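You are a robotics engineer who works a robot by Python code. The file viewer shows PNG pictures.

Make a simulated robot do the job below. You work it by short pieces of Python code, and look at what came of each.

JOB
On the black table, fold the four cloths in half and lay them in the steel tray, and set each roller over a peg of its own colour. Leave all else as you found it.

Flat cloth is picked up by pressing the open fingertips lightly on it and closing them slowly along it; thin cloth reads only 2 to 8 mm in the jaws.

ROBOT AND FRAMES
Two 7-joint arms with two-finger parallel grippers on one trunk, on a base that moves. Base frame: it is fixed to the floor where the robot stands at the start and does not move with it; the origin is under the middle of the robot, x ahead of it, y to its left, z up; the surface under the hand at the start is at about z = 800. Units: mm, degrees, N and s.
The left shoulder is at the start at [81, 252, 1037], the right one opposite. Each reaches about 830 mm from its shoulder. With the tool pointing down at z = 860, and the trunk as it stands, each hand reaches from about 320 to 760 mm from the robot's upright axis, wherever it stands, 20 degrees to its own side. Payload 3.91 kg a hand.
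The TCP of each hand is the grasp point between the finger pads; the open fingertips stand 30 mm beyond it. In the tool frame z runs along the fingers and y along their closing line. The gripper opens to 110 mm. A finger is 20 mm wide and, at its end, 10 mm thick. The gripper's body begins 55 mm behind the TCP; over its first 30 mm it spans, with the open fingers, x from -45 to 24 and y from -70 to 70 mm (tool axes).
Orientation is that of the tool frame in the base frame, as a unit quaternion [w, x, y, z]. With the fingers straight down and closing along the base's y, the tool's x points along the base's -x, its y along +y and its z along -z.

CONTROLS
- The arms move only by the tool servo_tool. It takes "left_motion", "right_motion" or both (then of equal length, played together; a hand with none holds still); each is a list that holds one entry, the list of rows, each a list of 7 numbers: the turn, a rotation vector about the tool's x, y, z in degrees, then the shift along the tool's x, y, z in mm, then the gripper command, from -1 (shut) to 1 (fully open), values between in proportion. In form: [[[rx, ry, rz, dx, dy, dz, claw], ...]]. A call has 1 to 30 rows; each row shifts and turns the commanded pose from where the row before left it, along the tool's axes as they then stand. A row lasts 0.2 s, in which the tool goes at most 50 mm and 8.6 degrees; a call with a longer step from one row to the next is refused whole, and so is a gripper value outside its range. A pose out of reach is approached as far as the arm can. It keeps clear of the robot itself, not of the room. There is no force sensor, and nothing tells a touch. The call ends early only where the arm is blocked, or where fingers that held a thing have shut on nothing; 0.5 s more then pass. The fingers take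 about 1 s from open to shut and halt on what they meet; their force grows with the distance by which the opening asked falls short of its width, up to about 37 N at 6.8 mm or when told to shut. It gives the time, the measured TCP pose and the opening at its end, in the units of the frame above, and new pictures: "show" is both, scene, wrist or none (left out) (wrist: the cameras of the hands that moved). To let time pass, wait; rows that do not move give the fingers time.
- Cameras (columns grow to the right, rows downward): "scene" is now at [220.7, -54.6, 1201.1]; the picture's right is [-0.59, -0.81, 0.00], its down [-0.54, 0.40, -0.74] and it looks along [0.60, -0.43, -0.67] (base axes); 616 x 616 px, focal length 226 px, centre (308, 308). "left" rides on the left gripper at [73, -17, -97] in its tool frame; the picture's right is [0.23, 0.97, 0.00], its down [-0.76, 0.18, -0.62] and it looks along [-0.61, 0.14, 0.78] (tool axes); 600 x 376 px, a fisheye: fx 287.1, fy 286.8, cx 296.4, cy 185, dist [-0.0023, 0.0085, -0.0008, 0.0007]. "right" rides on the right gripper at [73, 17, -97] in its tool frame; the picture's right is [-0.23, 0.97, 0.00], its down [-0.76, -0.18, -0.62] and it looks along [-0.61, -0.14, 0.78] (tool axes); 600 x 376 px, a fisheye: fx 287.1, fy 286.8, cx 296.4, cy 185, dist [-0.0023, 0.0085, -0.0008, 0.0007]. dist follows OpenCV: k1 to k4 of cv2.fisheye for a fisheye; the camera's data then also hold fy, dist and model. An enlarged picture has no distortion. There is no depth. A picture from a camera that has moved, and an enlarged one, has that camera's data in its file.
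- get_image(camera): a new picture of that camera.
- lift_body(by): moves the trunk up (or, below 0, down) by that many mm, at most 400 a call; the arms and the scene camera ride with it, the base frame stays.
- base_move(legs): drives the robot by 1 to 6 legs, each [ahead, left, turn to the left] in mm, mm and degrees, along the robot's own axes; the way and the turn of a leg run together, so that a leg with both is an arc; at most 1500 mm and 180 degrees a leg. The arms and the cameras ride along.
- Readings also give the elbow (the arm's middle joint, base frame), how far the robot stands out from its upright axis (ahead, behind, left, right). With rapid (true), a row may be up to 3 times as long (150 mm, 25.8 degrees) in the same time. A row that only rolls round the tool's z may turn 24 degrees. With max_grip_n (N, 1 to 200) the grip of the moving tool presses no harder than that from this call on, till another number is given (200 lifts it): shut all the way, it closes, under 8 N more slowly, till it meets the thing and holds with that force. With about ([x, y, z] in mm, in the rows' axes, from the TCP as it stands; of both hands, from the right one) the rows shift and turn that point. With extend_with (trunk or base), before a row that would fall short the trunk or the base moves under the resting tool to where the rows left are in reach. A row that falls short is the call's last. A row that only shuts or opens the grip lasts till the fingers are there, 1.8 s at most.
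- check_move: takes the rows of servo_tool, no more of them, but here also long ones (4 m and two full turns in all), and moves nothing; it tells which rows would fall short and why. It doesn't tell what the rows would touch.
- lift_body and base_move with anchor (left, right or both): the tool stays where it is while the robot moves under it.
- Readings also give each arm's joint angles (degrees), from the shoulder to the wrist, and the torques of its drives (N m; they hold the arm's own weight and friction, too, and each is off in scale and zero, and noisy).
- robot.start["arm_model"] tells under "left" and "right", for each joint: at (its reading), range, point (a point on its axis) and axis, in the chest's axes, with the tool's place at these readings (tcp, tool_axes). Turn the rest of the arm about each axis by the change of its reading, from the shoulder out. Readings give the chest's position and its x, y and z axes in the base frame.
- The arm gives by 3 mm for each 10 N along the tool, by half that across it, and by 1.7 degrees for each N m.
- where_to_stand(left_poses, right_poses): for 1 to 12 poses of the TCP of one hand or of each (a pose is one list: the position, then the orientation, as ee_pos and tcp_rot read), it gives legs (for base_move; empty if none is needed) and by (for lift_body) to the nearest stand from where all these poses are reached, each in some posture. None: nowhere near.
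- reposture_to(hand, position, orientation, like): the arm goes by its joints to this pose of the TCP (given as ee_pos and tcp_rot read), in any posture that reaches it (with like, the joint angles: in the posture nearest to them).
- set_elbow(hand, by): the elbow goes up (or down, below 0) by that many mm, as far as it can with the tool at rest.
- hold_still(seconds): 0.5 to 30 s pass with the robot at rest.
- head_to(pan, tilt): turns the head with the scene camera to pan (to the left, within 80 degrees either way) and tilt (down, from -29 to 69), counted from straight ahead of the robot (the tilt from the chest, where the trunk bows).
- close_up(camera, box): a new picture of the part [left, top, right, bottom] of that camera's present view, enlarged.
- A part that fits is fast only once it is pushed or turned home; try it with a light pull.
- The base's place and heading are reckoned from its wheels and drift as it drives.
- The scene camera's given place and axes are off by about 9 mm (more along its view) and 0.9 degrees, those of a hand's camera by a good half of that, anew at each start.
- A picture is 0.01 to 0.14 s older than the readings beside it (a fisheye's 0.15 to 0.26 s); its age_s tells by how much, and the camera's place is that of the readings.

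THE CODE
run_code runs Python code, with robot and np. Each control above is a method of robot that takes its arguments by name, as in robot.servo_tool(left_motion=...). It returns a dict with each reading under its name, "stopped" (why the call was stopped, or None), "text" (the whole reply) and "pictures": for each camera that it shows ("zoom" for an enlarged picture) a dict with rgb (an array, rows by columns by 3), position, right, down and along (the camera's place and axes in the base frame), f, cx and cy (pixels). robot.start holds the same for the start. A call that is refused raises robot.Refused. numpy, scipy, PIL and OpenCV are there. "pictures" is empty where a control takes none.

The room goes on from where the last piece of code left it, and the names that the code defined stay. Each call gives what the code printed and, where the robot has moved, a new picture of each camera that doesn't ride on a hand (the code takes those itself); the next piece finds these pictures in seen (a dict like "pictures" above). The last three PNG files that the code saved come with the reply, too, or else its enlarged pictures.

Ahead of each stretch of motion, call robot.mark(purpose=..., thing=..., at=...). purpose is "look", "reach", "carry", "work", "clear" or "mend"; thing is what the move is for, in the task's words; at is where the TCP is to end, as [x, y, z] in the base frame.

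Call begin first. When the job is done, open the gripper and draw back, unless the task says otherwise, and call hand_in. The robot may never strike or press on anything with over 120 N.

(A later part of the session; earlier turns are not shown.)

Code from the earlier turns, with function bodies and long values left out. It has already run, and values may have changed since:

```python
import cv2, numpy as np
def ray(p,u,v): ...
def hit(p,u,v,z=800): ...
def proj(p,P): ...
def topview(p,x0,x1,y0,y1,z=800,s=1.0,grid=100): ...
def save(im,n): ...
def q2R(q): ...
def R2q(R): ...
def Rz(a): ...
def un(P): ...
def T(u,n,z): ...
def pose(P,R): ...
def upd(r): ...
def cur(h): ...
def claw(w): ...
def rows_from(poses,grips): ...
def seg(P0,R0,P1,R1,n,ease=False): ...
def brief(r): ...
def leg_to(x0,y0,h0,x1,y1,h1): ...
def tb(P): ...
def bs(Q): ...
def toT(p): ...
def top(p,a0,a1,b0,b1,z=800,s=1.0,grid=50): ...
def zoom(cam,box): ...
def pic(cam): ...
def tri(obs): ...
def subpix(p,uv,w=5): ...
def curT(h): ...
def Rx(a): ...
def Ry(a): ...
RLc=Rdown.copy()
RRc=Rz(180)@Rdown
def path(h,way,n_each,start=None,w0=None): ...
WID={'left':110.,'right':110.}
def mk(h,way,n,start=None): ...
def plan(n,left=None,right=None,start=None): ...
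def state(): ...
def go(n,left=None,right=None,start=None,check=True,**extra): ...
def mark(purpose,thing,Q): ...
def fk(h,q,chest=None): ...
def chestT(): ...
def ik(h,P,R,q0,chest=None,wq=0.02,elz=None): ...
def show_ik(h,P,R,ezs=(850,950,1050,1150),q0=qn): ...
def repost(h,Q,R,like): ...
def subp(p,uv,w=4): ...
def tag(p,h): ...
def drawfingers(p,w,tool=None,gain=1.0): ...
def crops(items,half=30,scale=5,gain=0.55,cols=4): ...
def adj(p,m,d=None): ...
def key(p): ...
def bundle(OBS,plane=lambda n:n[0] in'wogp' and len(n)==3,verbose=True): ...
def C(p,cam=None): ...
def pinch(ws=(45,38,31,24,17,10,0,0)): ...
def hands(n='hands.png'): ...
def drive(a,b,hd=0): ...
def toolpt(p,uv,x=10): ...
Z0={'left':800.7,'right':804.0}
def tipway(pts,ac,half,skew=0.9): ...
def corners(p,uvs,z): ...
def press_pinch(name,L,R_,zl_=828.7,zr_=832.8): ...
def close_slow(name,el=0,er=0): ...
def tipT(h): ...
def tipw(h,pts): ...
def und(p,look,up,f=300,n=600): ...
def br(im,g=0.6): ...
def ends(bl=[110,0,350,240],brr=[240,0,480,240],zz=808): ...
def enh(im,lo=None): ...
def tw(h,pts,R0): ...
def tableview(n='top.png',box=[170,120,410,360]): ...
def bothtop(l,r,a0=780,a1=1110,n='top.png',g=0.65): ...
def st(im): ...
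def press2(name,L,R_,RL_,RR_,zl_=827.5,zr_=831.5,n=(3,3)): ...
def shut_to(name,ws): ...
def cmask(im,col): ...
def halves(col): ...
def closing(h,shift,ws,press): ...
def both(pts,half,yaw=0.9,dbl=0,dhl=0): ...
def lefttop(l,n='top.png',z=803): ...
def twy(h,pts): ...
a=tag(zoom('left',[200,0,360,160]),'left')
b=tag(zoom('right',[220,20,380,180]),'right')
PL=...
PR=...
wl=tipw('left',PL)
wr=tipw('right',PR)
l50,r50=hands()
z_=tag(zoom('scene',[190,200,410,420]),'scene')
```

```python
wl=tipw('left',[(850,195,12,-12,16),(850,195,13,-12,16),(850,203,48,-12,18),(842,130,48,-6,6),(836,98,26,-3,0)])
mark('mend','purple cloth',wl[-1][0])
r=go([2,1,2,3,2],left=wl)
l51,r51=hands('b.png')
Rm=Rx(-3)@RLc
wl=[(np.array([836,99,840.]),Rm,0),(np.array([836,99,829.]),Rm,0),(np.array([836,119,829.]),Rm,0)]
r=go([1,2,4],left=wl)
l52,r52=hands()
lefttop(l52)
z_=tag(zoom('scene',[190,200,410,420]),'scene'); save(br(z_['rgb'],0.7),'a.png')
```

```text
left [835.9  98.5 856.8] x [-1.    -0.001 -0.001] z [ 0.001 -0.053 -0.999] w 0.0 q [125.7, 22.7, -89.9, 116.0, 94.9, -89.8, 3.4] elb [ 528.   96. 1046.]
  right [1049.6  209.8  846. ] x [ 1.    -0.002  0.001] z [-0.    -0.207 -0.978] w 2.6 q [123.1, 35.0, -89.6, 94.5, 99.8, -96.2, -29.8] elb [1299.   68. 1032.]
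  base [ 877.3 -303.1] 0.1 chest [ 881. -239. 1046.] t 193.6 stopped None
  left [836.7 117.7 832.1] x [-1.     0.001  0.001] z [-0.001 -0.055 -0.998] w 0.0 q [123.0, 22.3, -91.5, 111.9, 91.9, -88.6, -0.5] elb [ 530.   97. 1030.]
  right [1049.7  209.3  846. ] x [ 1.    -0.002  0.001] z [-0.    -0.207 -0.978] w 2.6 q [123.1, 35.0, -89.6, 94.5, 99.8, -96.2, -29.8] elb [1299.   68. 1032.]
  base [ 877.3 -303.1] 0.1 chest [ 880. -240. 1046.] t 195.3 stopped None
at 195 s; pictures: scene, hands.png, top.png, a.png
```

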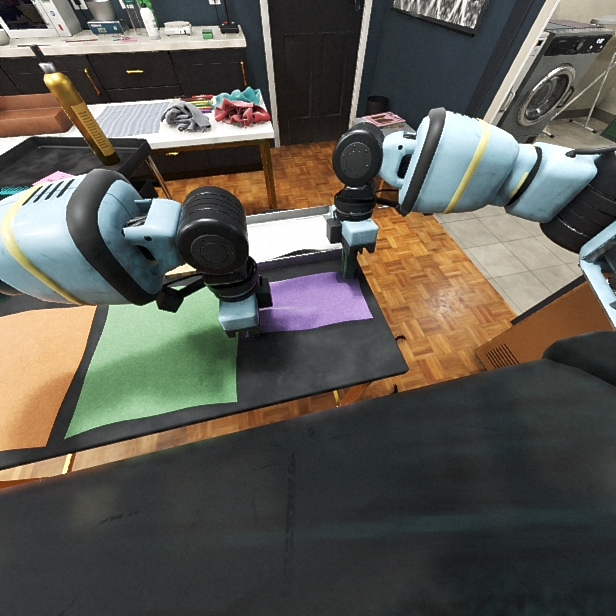

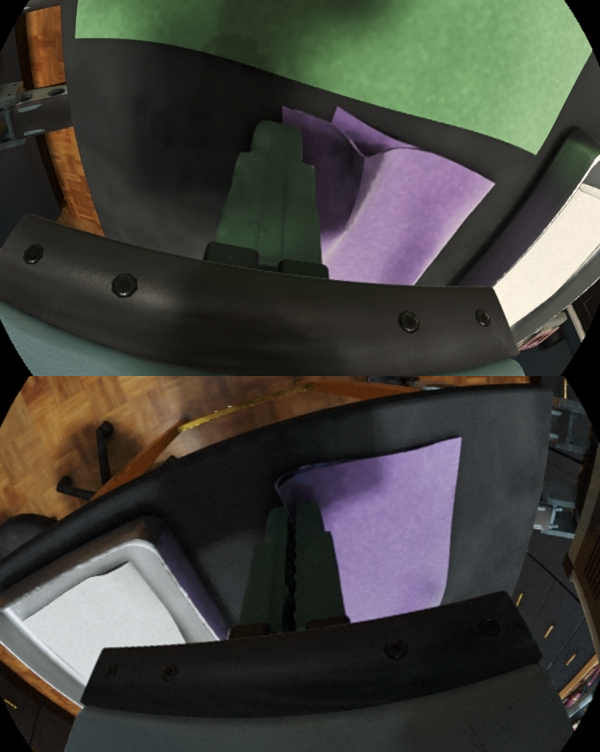

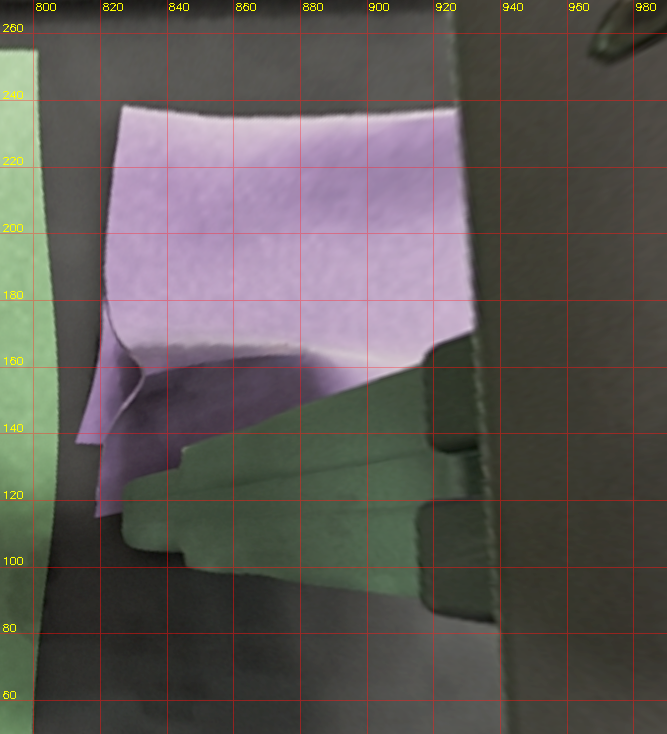

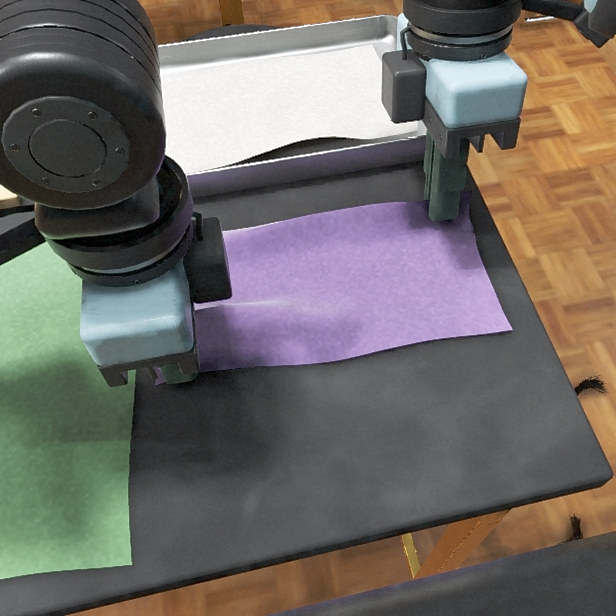

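```python
def pinpose(a_,b_,h_,t_,w_):
    R=Rx(t_)@RLc; return (np.array([a_,b_,Z0['left']+h_])-R@np.array([0,-(w_/2+8),30]),R,w_)
wl=[pinpose(836,112,9,4,0),pinpose(836,120,8,12,0),pinpose(836,120,-1,12,0),pinpose(836,120,-1,12,20),pinpose(836,120,-1,7,50),pinpose(836,120,-1,4.6,86),pinpose(836,120,-1,4.6,86)]
mark('mend','purple cloth',wl[-1][0])
r=go([1,2,2,3,4,5,1],left=wl,start={'left':(np.array([836,119,829.]),Rm)})
l53,r53=hands()
lefttop(l53)
a=tag(zoom('left',[260,60,520,300]),'left'); save(br(a['rgb'],0.7),'a.png')
```

```text
left [836.1 167.7 835.7] x [-1.    -0.001 -0.004] z [ 0.004  0.078 -0.997] w 85.8 q [124.9, 22.0, -92.7, 107.2, 85.8, -86.9, -4.6] elb [ 532.   98. 1038.]
  right [1049.7  209.6  845.9] x [ 1.    -0.002  0.001] z [-0.    -0.207 -0.978] w 2.6 q [123.3, 35.0, -89.5, 94.5, 99.9, -96.3, -29.7] elb [1299.   68. 1031.]
  base [ 877.3 -303.1] 0.1 chest [ 881. -239. 1045.] t 199.0 stopped None
at 199 s; pictures: scene, hands.png, top.png, a.png
```

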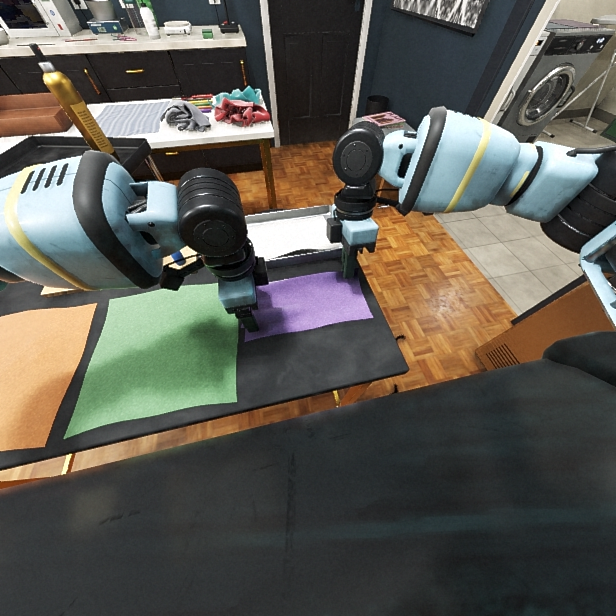

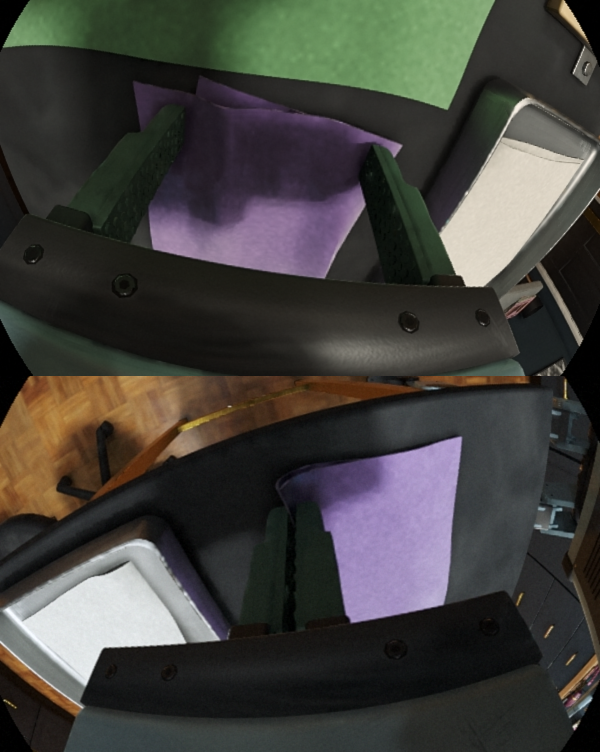

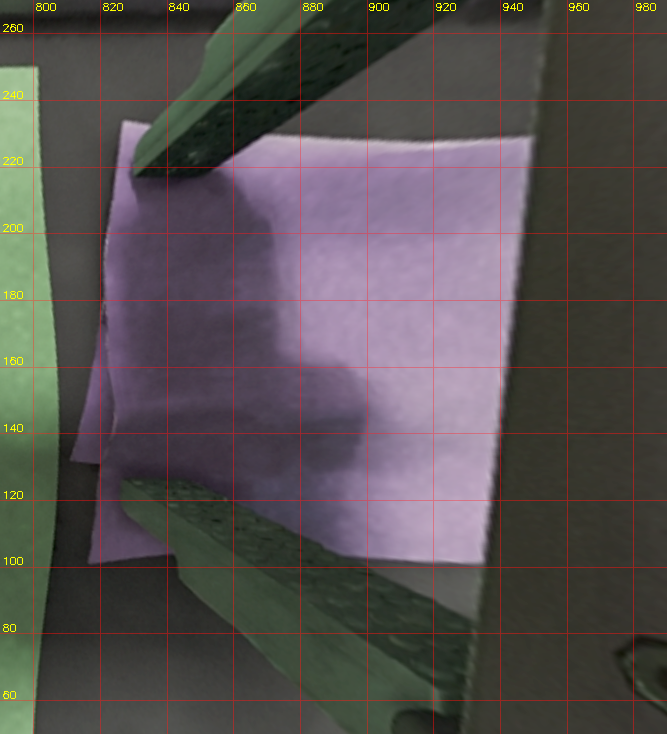

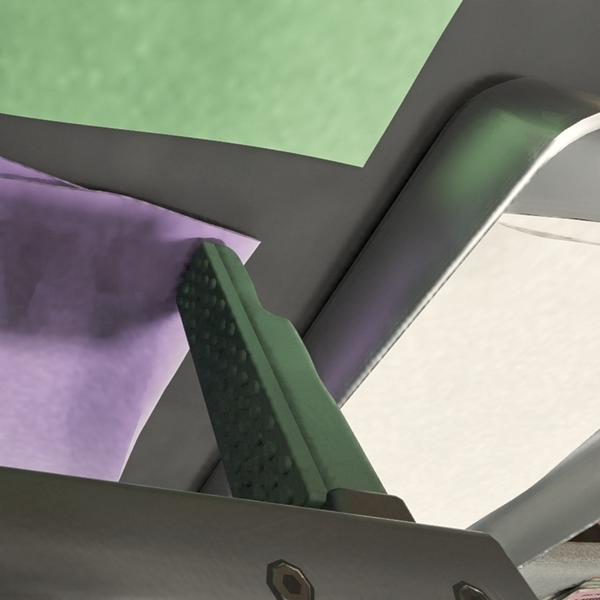

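```python
wl=[pinpose(836,116,14,5,80),pinpose(836,105,12,12,6),pinpose(836,105,-1,12,6),pinpose(836,126,-1,12,6),pinpose(836,126,-1,11,22),pinpose(836,126,-1,6.5,50),pinpose(836,126,-1,5,76),pinpose(836,126,-1,5,76)]
mark('mend','purple cloth',wl[-1][0])
r=go([2,5,2,4,3,4,4,1],left=wl,start={'left':pinpose(836,120,-1,4.6,86)[:2]})
l54,r54=hands()
lefttop(l54)
a=tag(zoom('left',[260,60,520,300]),'left'); save(br(a['rgb'],0.7),'a.png')
```

```text
left [836.4 169.3 835.3] x [-1.    -0.001 -0.006] z [ 0.006  0.081 -0.997] w 74.6 q [125.0, 21.9, -93.3, 106.9, 85.7, -86.2, -4.7] elb [ 532.   98. 1041.]
  right [1049.7  209.7  845.9] x [ 1.    -0.002  0.001] z [-0.    -0.207 -0.978] w 2.6 q [123.0, 35.0, -89.6, 94.4, 99.8, -96.1, -29.8] elb [1299.   68. 1032.]
  base [ 877.3 -303.1] 0.1 chest [ 881. -239. 1047.] t 204.9 stopped None
at 205 s; pictures: scene, hands.png, top.png, a.png
```

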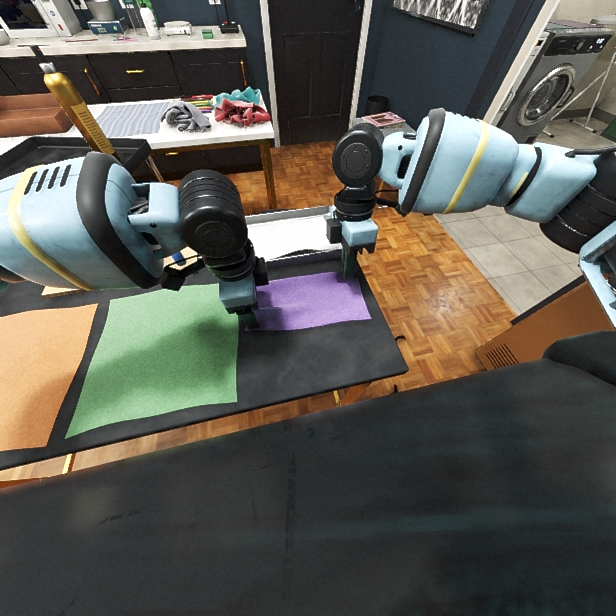

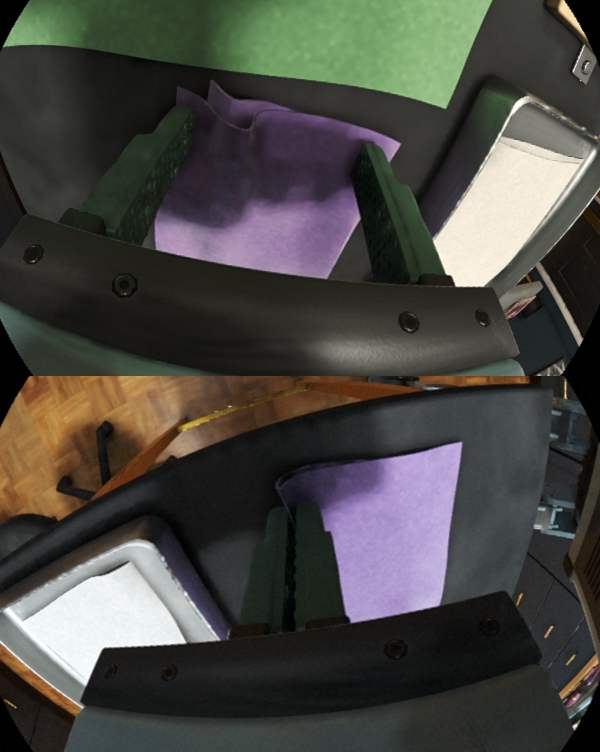

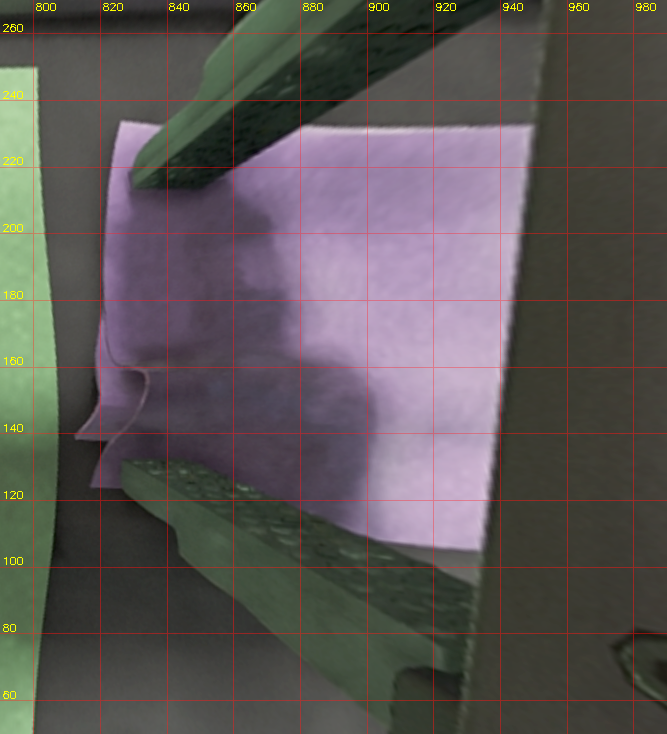

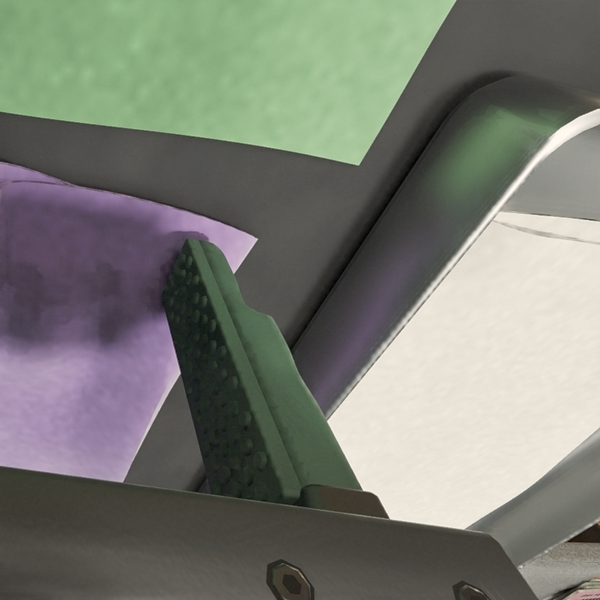

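```python
def lp(a_,b_,h_,tx,ty,w_,yaw=0):
    R=Rz(yaw)@Ry(ty)@Rx(tx)@RLc; return (np.array([a_,b_,Z0['left']+h_])-30*R[:,2],R,w_)
wl=[lp(838,172,30,4,0,70),lp(900,200,50,0,-6,50),lp(958,224,45,-4,-13,38)]
mark('mend','purple cloth',wl[-1][0])
r=go([2,3,3],left=wl,start={'left':pinpose(836,126,-1,5,76)[:2]})
l55,r55=hands()
save(br(np.hstack([top(C(l55),860,1090,70,280,z=806,s=0.4,grid=20),top(C(r55),860,1090,70,280,z=808,s=0.4,grid=20)]),0.7),'top.png')
z_=tag(zoom('scene',[230,230,390,370]),'scene'); save(br(z_['rgb'],0.7),'a.png')
```

```text
left [951.3 226.5 874.3] x [-0.975 -0.001 -0.222] z [ 0.221 -0.071 -0.973] w 38.4 q [122.7, 4.9, -84.4, 76.0, 95.7, -84.4, -19.6] elb [ 630.  112. 1033.]
  right [1049.4  209.9  845.8] x [ 1.    -0.002  0.001] z [-0.    -0.207 -0.978] w 2.6 q [123.0, 35.0, -89.6, 94.4, 99.7, -96.1, -29.8] elb [1299.   68. 1032.]
  base [ 877.3 -303.1] 0.1 chest [ 880. -239. 1047.] t 207.0 stopped None
at 207 s; pictures: scene, hands.png, top.png, a.png
```

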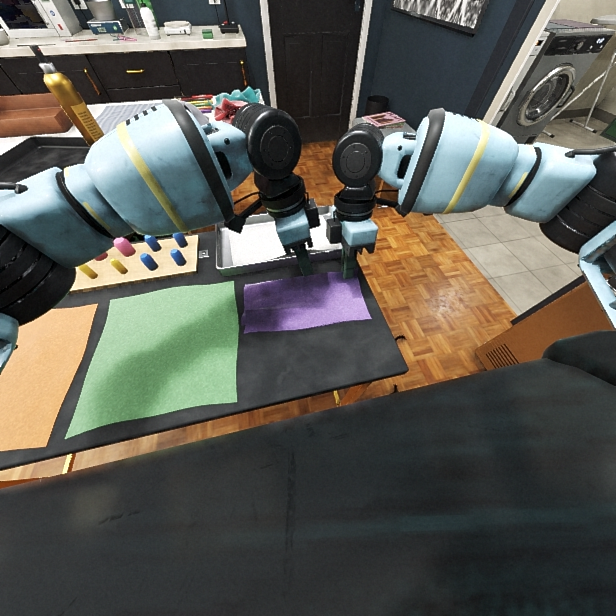

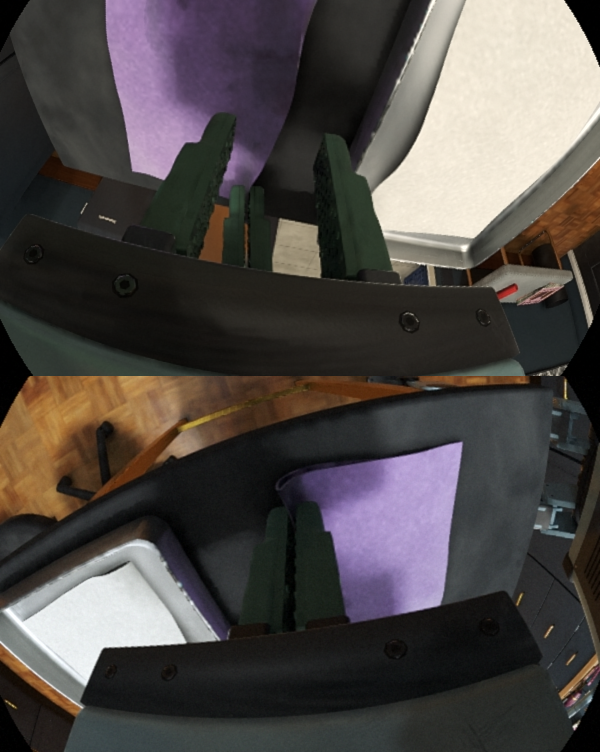

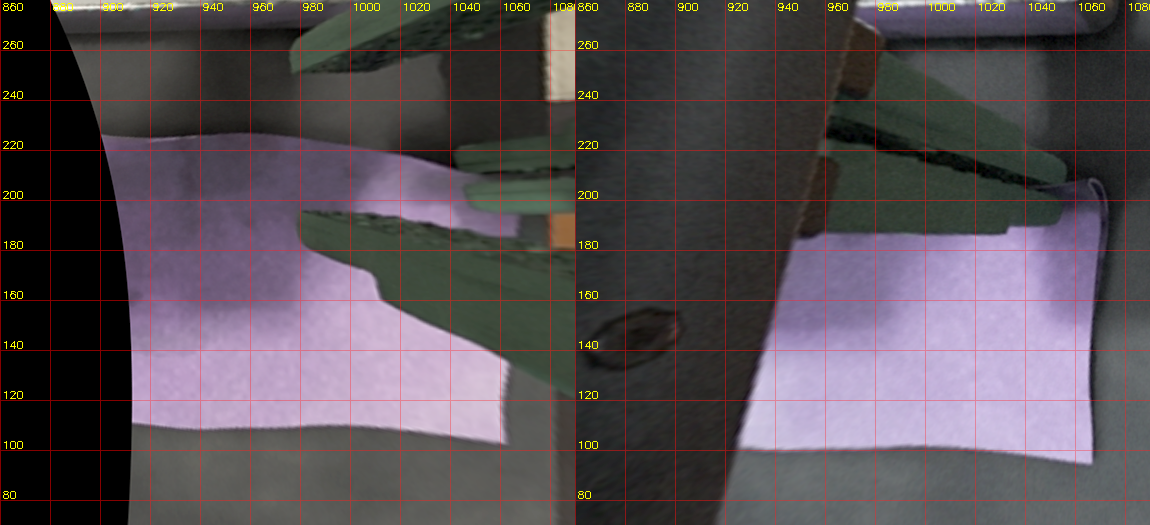

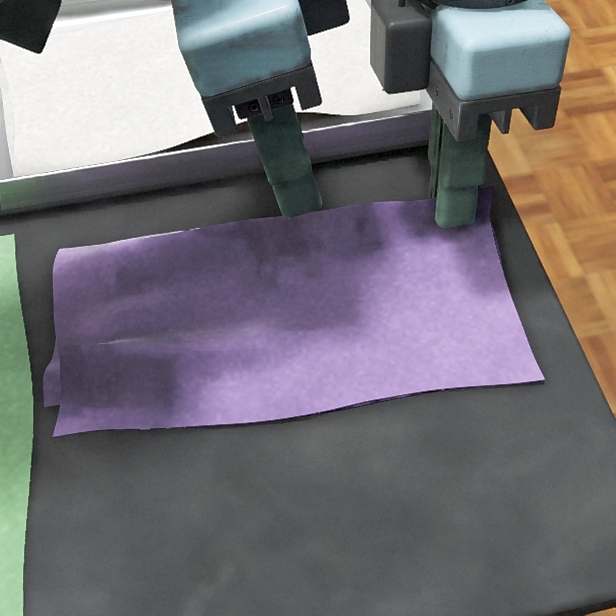

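```python
wl=[lp(965,220,16,-4,-13,38),lp(965,219,5,-3,-13,38),lp(965,211,5,-3,-13,20),lp(965,205,5,-3,-13,4.5),lp(965,205,5,-3,-13,4.5)]
mark('mend','purple cloth',wl[-1][0])
r=go([2,2,3,2,2],left=wl)
l56,r56=hands()
a=tag(zoom('left',[170,0,410,240]),'left'); save(br(a['rgb'],0.6),'b.png')
z_=tag(zoom('scene',[230,230,390,370]),'scene'); save(br(z_['rgb'],0.7),'a.png')
```

```text
left [958.2 206.8 834.9] x [-0.972 -0.001 -0.233] z [ 0.233 -0.05  -0.971] w 3.8 q [120.2, 5.9, -87.7, 81.8, 92.2, -79.1, -15.0] elb [ 624.  112. 1014.]
  right [1049.6  209.8  845.7] x [ 1.    -0.002  0.001] z [-0.    -0.207 -0.978] w 2.6 q [123.2, 35.0, -89.5, 94.5, 99.9, -96.3, -29.7] elb [1298.   68. 1031.]
  base [ 877.3 -303.1] 0.1 chest [ 881. -239. 1045.] t 209.2 stopped None
at 209 s; pictures: scene, hands.png, b.png, a.png
```

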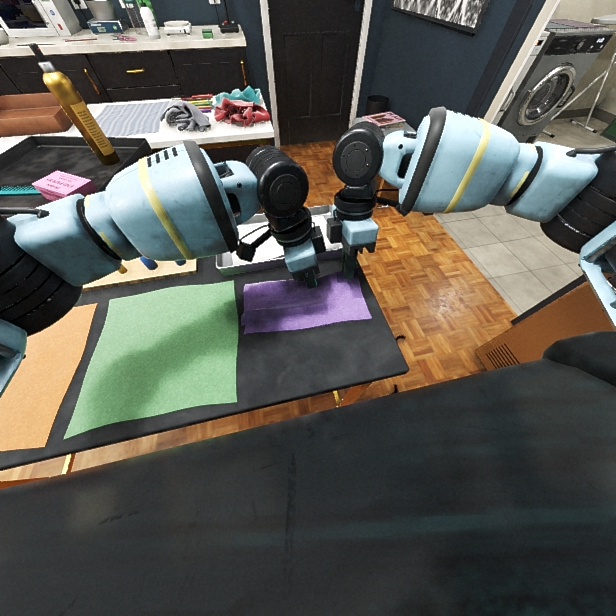

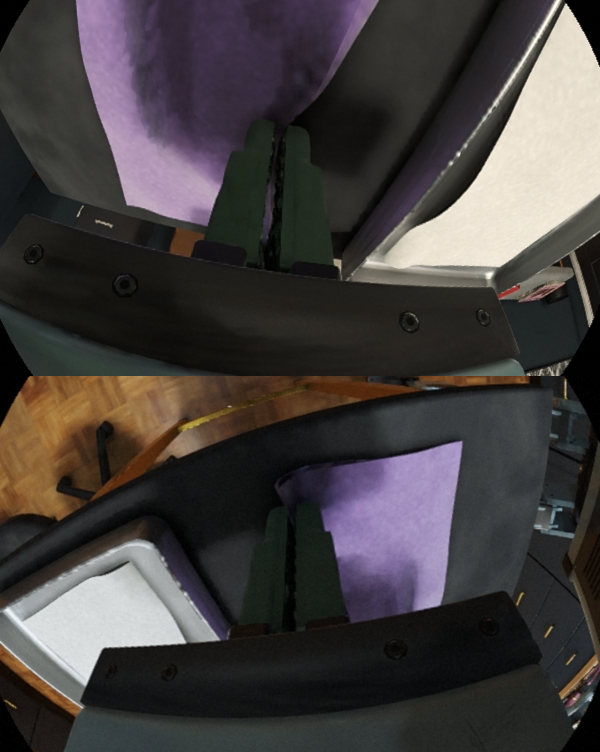

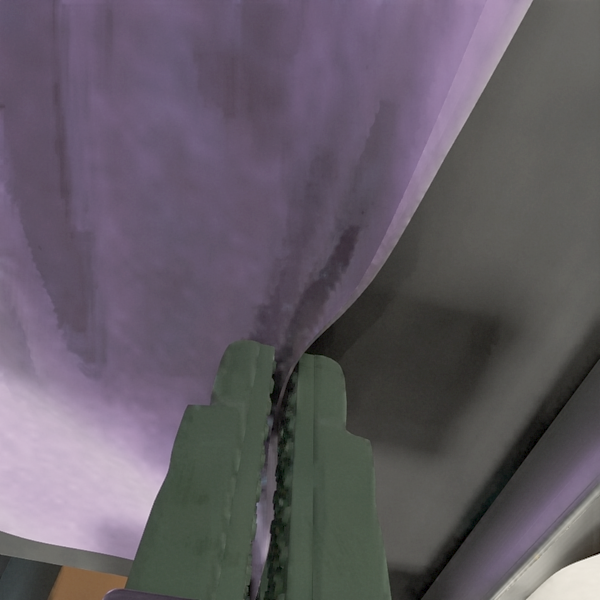

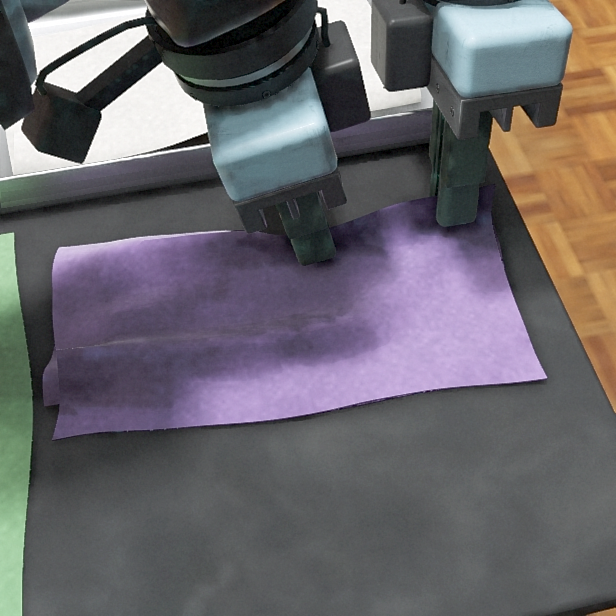

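```python
wl=[lp(895,207,5,-3,-13,4.5)]
mark('mend','purple cloth',wl[-1][0])
r=go([9],left=wl)
l57,r57=hands()
a=tag(zoom('left',[170,0,410,240]),'left'); save(br(a['rgb'],0.6),'b.png')
z_=tag(zoom('scene',[230,230,390,370]),'scene'); save(br(z_['rgb'],0.7),'a.png')
```

```text
left [887.8 208.5 835.5] x [-0.975 -0.001 -0.224] z [ 0.224 -0.054 -0.973] w 3.8 q [120.0, 17.1, -87.4, 91.0, 93.1, -79.9, -17.0] elb [ 559.  104. 1014.]
  right [1049.2  209.9  845.7] x [ 1.    -0.002  0.001] z [-0.    -0.207 -0.978] w 2.6 q [123.2, 35.0, -89.5, 94.5, 99.9, -96.2, -29.7] elb [1298.   68. 1031.]
  base [ 877.3 -303.1] 0.1 chest [ 880. -239. 1046.] t 211.4 stopped None
at 211 s; pictures: scene, hands.png, b.png, a.png
```

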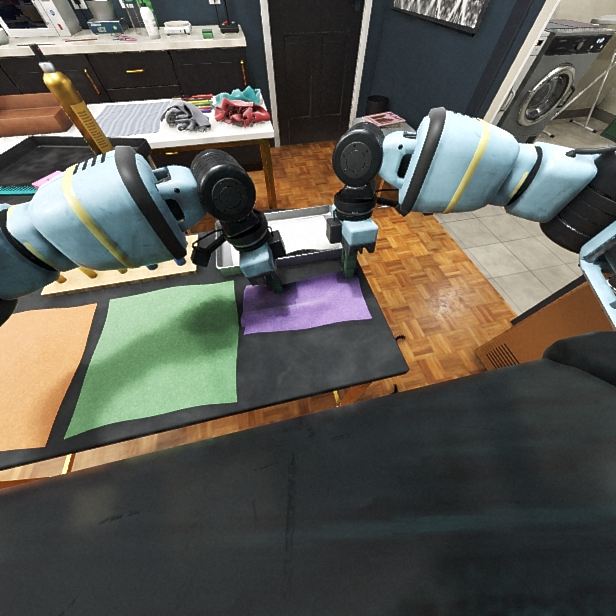

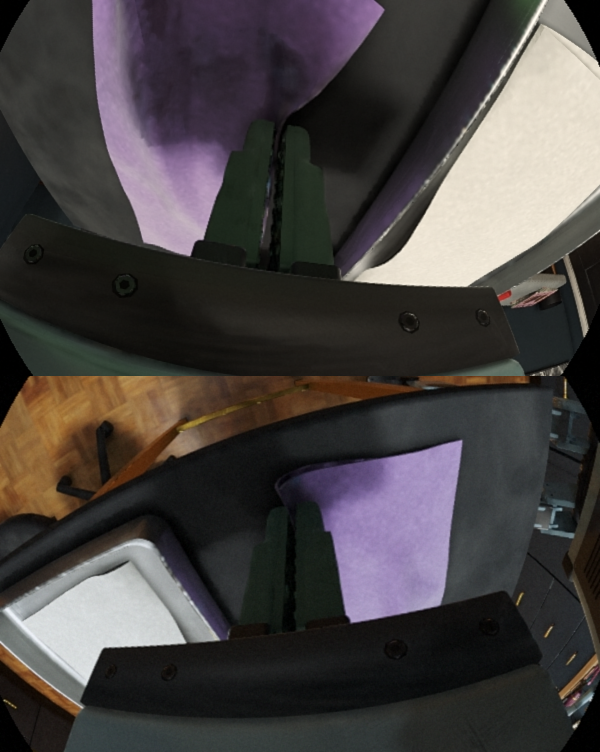

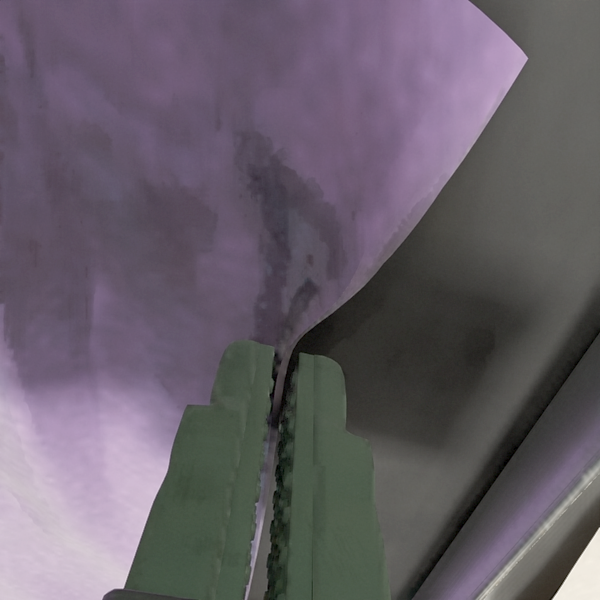

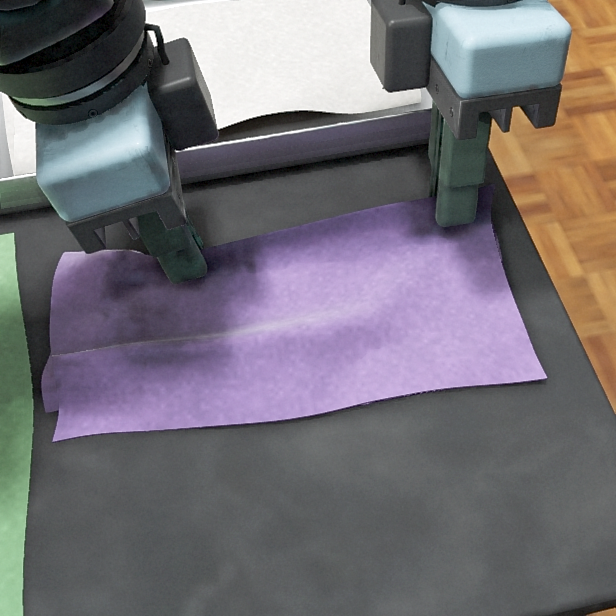

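```python
wl=[lp(865,208,4.5,-3,-9,4.5),lp(848,208,4,-3,-2,4.5)]
mark('mend','purple cloth',wl[-1][0])
r=go([4,4],left=wl)
l58,r58=hands()
a=tag(zoom('left',[170,0,410,240]),'left'); save(br(a['rgb'],0.6),'b.png')
z_=tag(zoom('scene',[230,230,390,370]),'scene'); save(br(z_['rgb'],0.7),'a.png')
lefttop(l58)
```

```text
left [847.1 210.3 835. ] x [-1.    -0.    -0.029] z [ 0.029 -0.053 -0.998] w 3.8 q [123.7, 17.7, -91.5, 91.1, 93.2, -87.6, -16.8] elb [ 556.  104. 1033.]
  right [1049.4  210.   845.6] x [ 1.    -0.003  0.001] z [ 0.    -0.209 -0.978] w 2.6 q [123.1, 35.0, -89.6, 94.5, 99.8, -96.2, -29.8] elb [1299.   68. 1032.]
  base [ 877.3 -303.1] 0.1 chest [ 880. -239. 1046.] t 213.3 stopped None
at 213 s; pictures: scene, b.png, a.png, top.png
```

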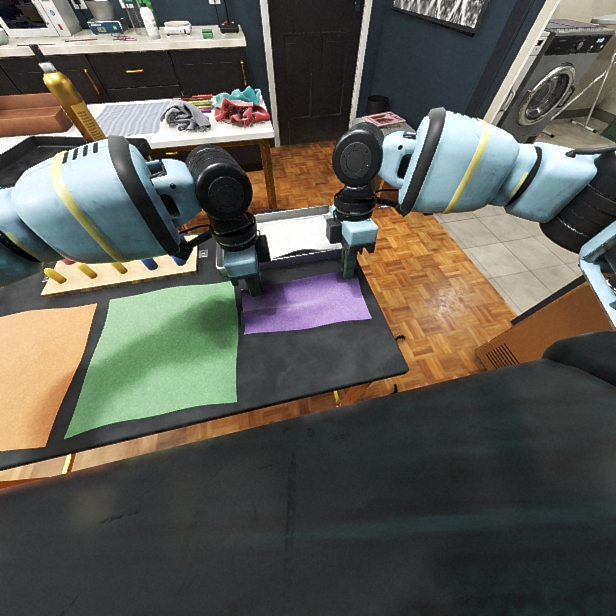

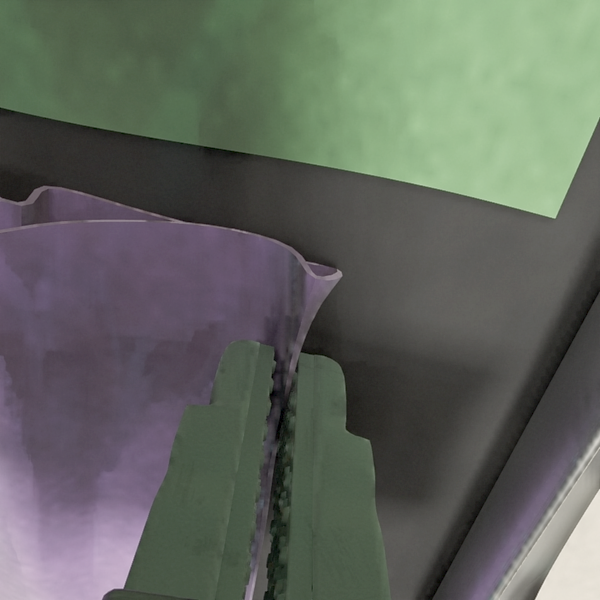

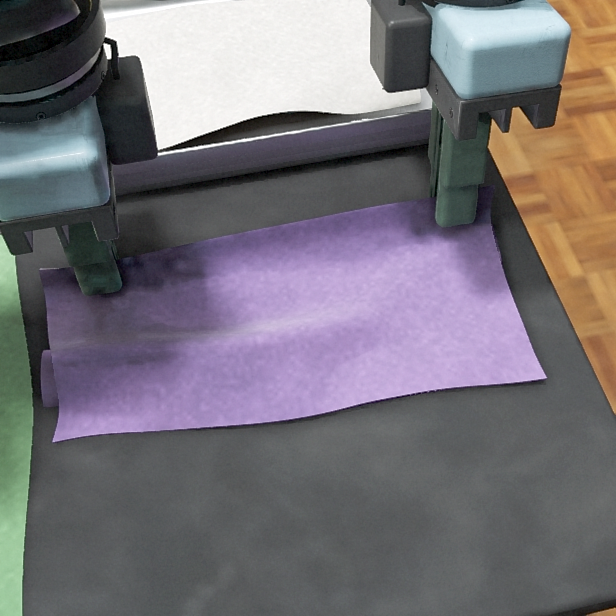

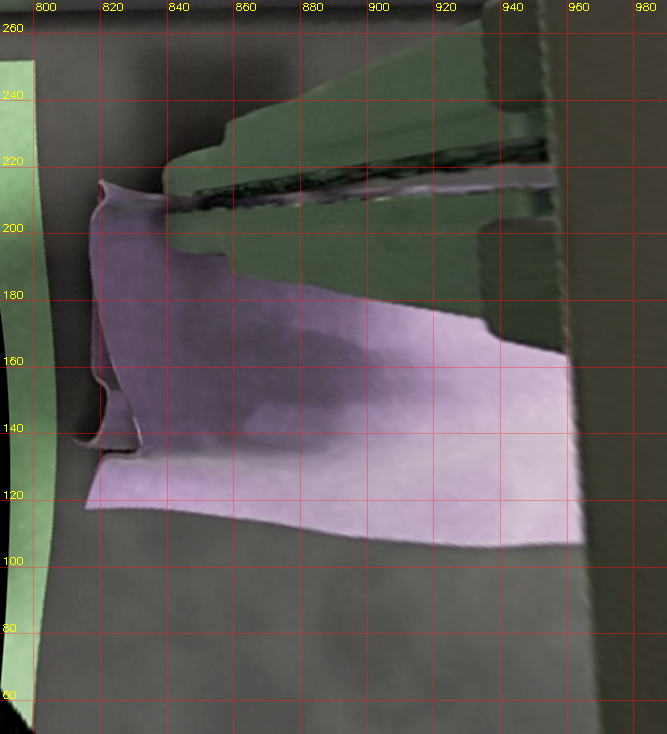

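```python
import inspect
state()
```

```text
  left [847.1 210.3 835. ] x [-1.    -0.    -0.029] z [ 0.029 -0.053 -0.998] w 3.8 q [123.7, 17.7, -91.5, 91.1, 93.2, -87.6, -16.8] elb [ 556.  104. 1033.]
  right [1049.4  210.   845.6] x [ 1.    -0.003  0.001] z [ 0.    -0.209 -0.978] w 2.6 q [123.1, 35.0, -89.6, 94.5, 99.8, -96.2, -29.8] elb [1299.   68. 1032.]
  base [ 877.3 -303.1] 0.1 chest [ 880. -239. 1046.] t 213.3 stopped None
at 213 s; pictures: none, as the robot has not moved
```

```python
l,r=hands(); bothtop(l,r); sc=tag(pic('scene'),'scene'); save(sc['rgb'],'scene.png')
```

```text
at 213 s; pictures: hands.png, top.png, scene.png
```

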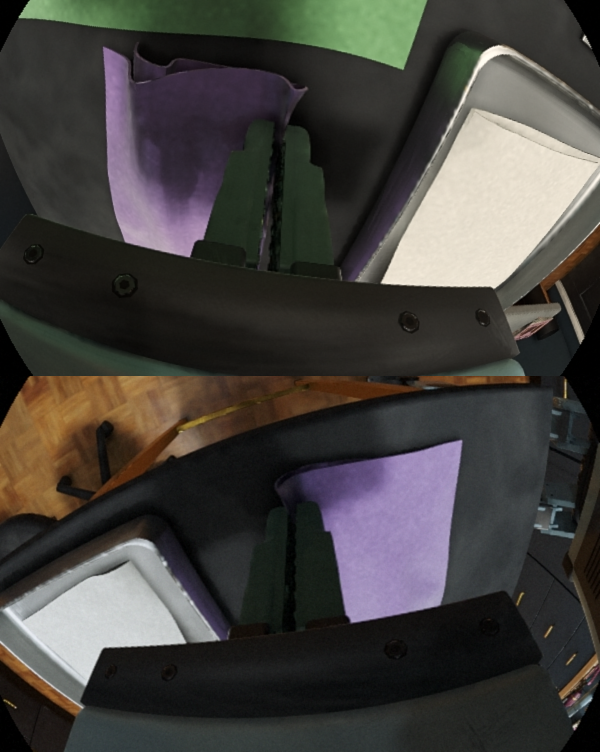

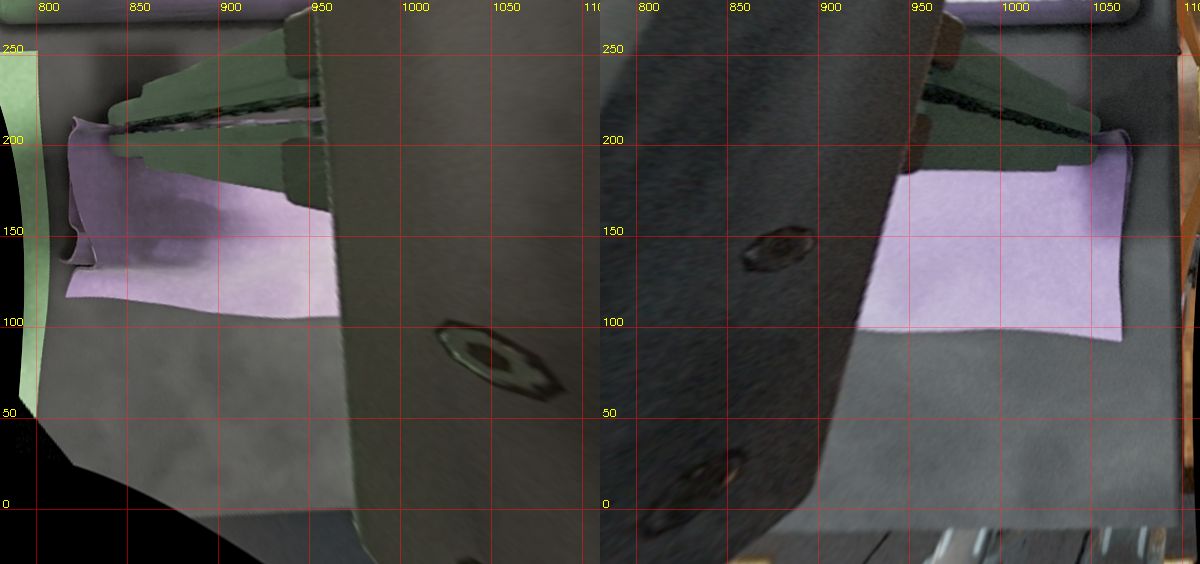

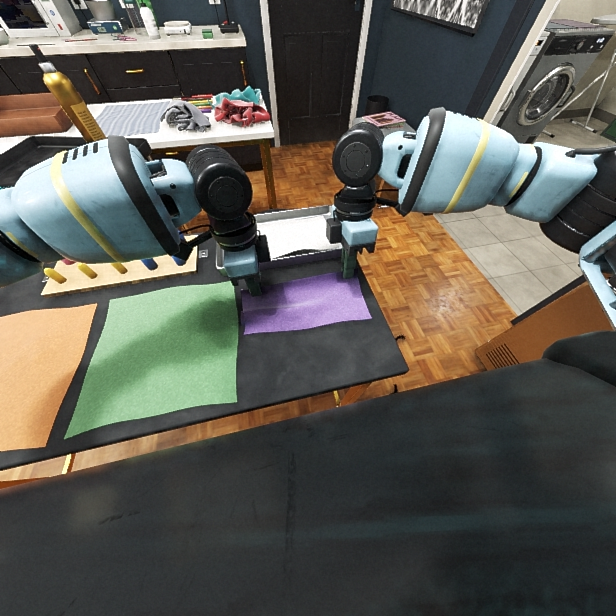

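```python
mark('carry','purple cloth',(937,260,980))
r=upd(robot.servo_tool(left_motion=[[[0,0,0,0,0,0,-1],[0,0,0,0,0,0,-1]]])); WID['left']=0; WID['right']=0; state()
half=100.5
w=both([(947,206,45,-3,0),(943,212,100,4,0),(937,245,150,12,0)],half)
go([2,3,3],**w)
l,r=hands(); sc=tag(pic('scene'),'scene')
```

```text
left [847.1 210.1 834.9] x [-1.    -0.    -0.029] z [ 0.029 -0.053 -0.998] w 2.2 q [123.7, 17.7, -91.5, 91.1, 93.2, -87.6, -16.8] elb [ 556.  104. 1033.]
  right [1049.3  209.9  845.7] x [ 1.    -0.002  0.001] z [-0.    -0.207 -0.978] w 2.6 q [123.1, 35.0, -89.6, 94.5, 99.8, -96.2, -29.8] elb [1299.   68. 1032.]
  base [ 877.3 -303.1] 0.1 chest [ 880. -239. 1046.] t 214.1 stopped None
  left [836.7 236.9 979.8] x [-1.    -0.012 -0.001] z [-0.001  0.207 -0.978] w 2.2 q [137.8, 18.5, -85.5, 92.5, 92.0, -95.1, -15.3] elb [ 551.   93. 1115.]
  right [1037.5  239.9  983.5] x [1.    0.014 0.001] z [-0.002  0.209 -0.978] w 2.2 q [136.6, 35.8, -83.5, 101.1, 92.1, -96.6, -25.3] elb [1303.   58. 1101.]
  base [ 877.3 -303.1] 0.1 chest [ 881. -239. 1045.] t 216.2 stopped None
at 217 s; pictures: scene, hands.png
```

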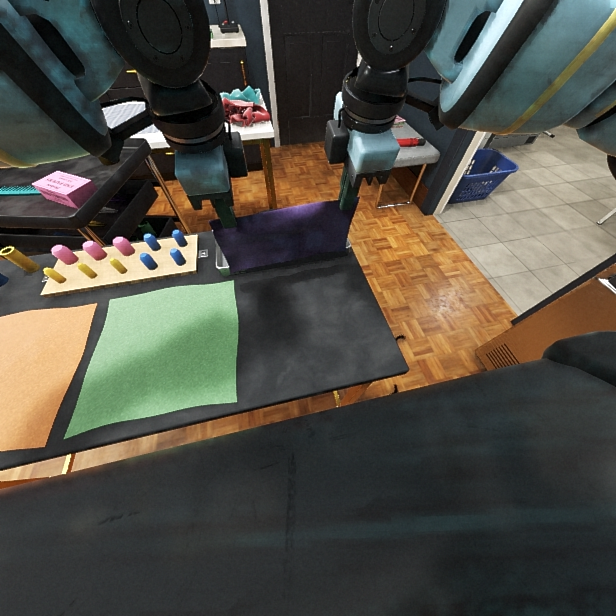

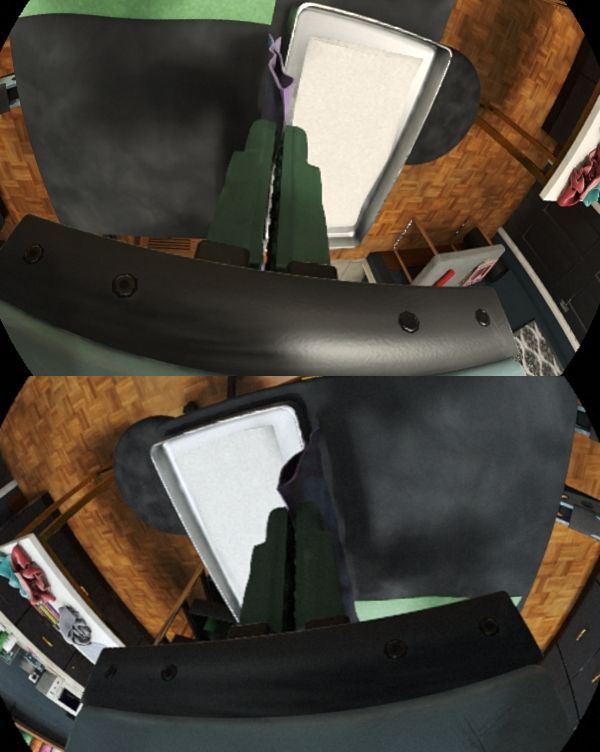

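```python
zl=tag(zoom('left',[210,10,350,150]),'left'); zr=tag(zoom('right',[230,20,370,160]),'right'); zs=tag(zoom('scene',[195,150,375,330]),'scene')
save(br(np.hstack([zl['rgb'],zr['rgb']]),0.55),'a.png'); save(br(zs['rgb'],0.5),'b.png'); print(zl['rgb'].shape,zs['rgb'].shape)
```

```text
(600, 600, 3) (616, 616, 3)
at 219 s; pictures: a.png, b.png
```

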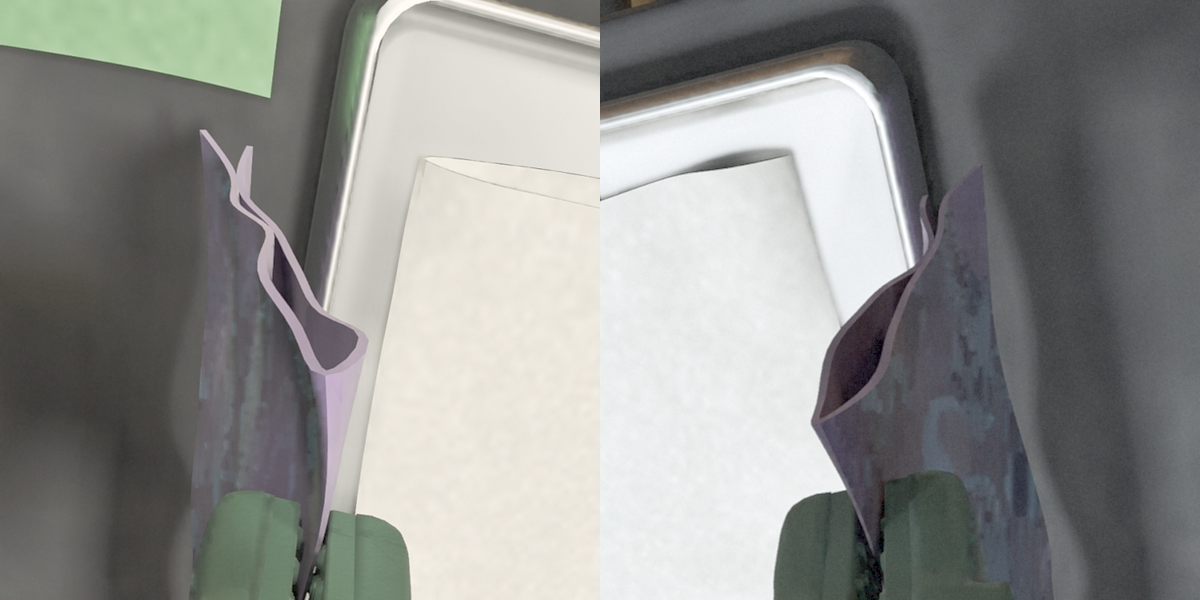

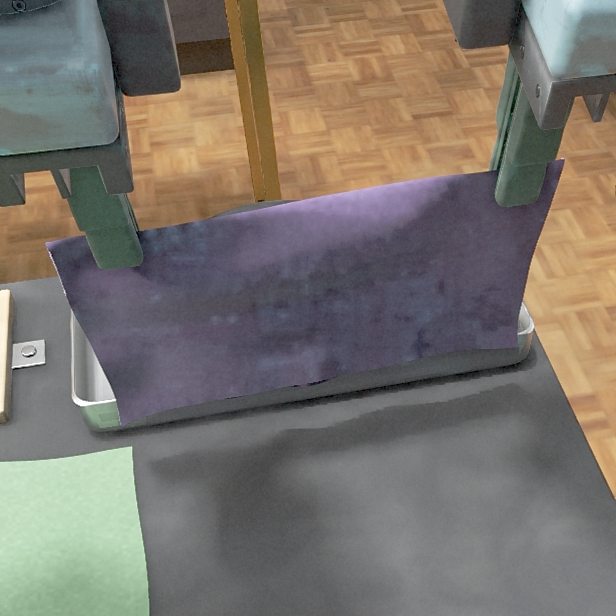

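```python
ZL,ZR,ZS=C(zl),C(zr),C(zs)
X,e=tri([(ZL,(204,132)),(ZS,(122,425))]); print('L near',X.round(1),e)
Xa,e=tri([(ZL,(325,372)),(ZS,(48,244))]); print('L apex',Xa.round(1),e)
Y,e=tri([(ZR,(380,166)),(ZS,(517,348))]); print('R near',Y.round(1),e)
Ya,e=tri([(ZR,(215,420)),(ZS,(564,160))]); print('R apex',Ya.round(1),e)
for nm,Z,uv,a_ in(('L far',ZL,(248,148),X[0]),('L apex2',ZL,(365,335),Xa[0]),('R far',ZR,(325,197),Y[0])):
    d=ray(Z,*uv); o=Z['position']
    for da in(-3,0,3):
        t=(a_+da-o[0])/d[0]; print(nm,da,(o+t*d).round(1))
```

```text
L near [808.5 236.  837.2] [1.0, 1.0]
L apex [808.7 239.3 957.4] [1.2, 1.2]
R near [1055.   246.7  840.6] [1.6, 1.6]
R apex [1059.9  248.4  962.8] [0.7, 0.7]
L far -3 [805.5 241.8 855.2]
L far 0 [808.5 244.4 837.1]
L far 3 [811.5 247.1 819. ]
L apex2 -3 [805.7 244.5 948.8]
L apex2 0 [808.7 247.3 939. ]
L apex2 3 [811.7 250.1 929.2]
R far -3 [1052.   258.4  839.4]
R far 0 [1055.   255.6  851.6]
R far 3 [1058.   252.8  863.7]
at 219 s; pictures: none, as the robot has not moved
```

```python
ac=931
mark('carry','purple cloth',(ac,310,850))
w=both([(934,350,156,20,0),(ac,452,150,27,0),(ac,448,120,27,0),(ac,418,110,26,0),(ac,385,97,25,0),(ac,357,79,25,0),(ac,338,60,25,0)],half)
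go([4,4,2,2,2,2,2],**w)
l,r=hands(); ends()
```

```text
left [830.  323.7 888. ] x [-1.    -0.016 -0.001] z [-0.006  0.426 -0.905] w 2.2 q [130.3, 17.5, -94.9, 86.3, 72.5, -79.0, -17.9] elb [ 557.  102. 1070.]
  right [1031.3  326.4  890.9] x [ 1.     0.017 -0.002] z [-0.009  0.42  -0.908] w 2.6 q [128.0, 32.9, -91.3, 94.2, 71.9, -78.6, -27.7] elb [1287.   73. 1057.]
  base [ 877.3 -303.1] 0.1 chest [ 881. -239. 1047.] t 223.2 stopped None
at 223 s; pictures: scene, hands.png, a.png, top.png
```

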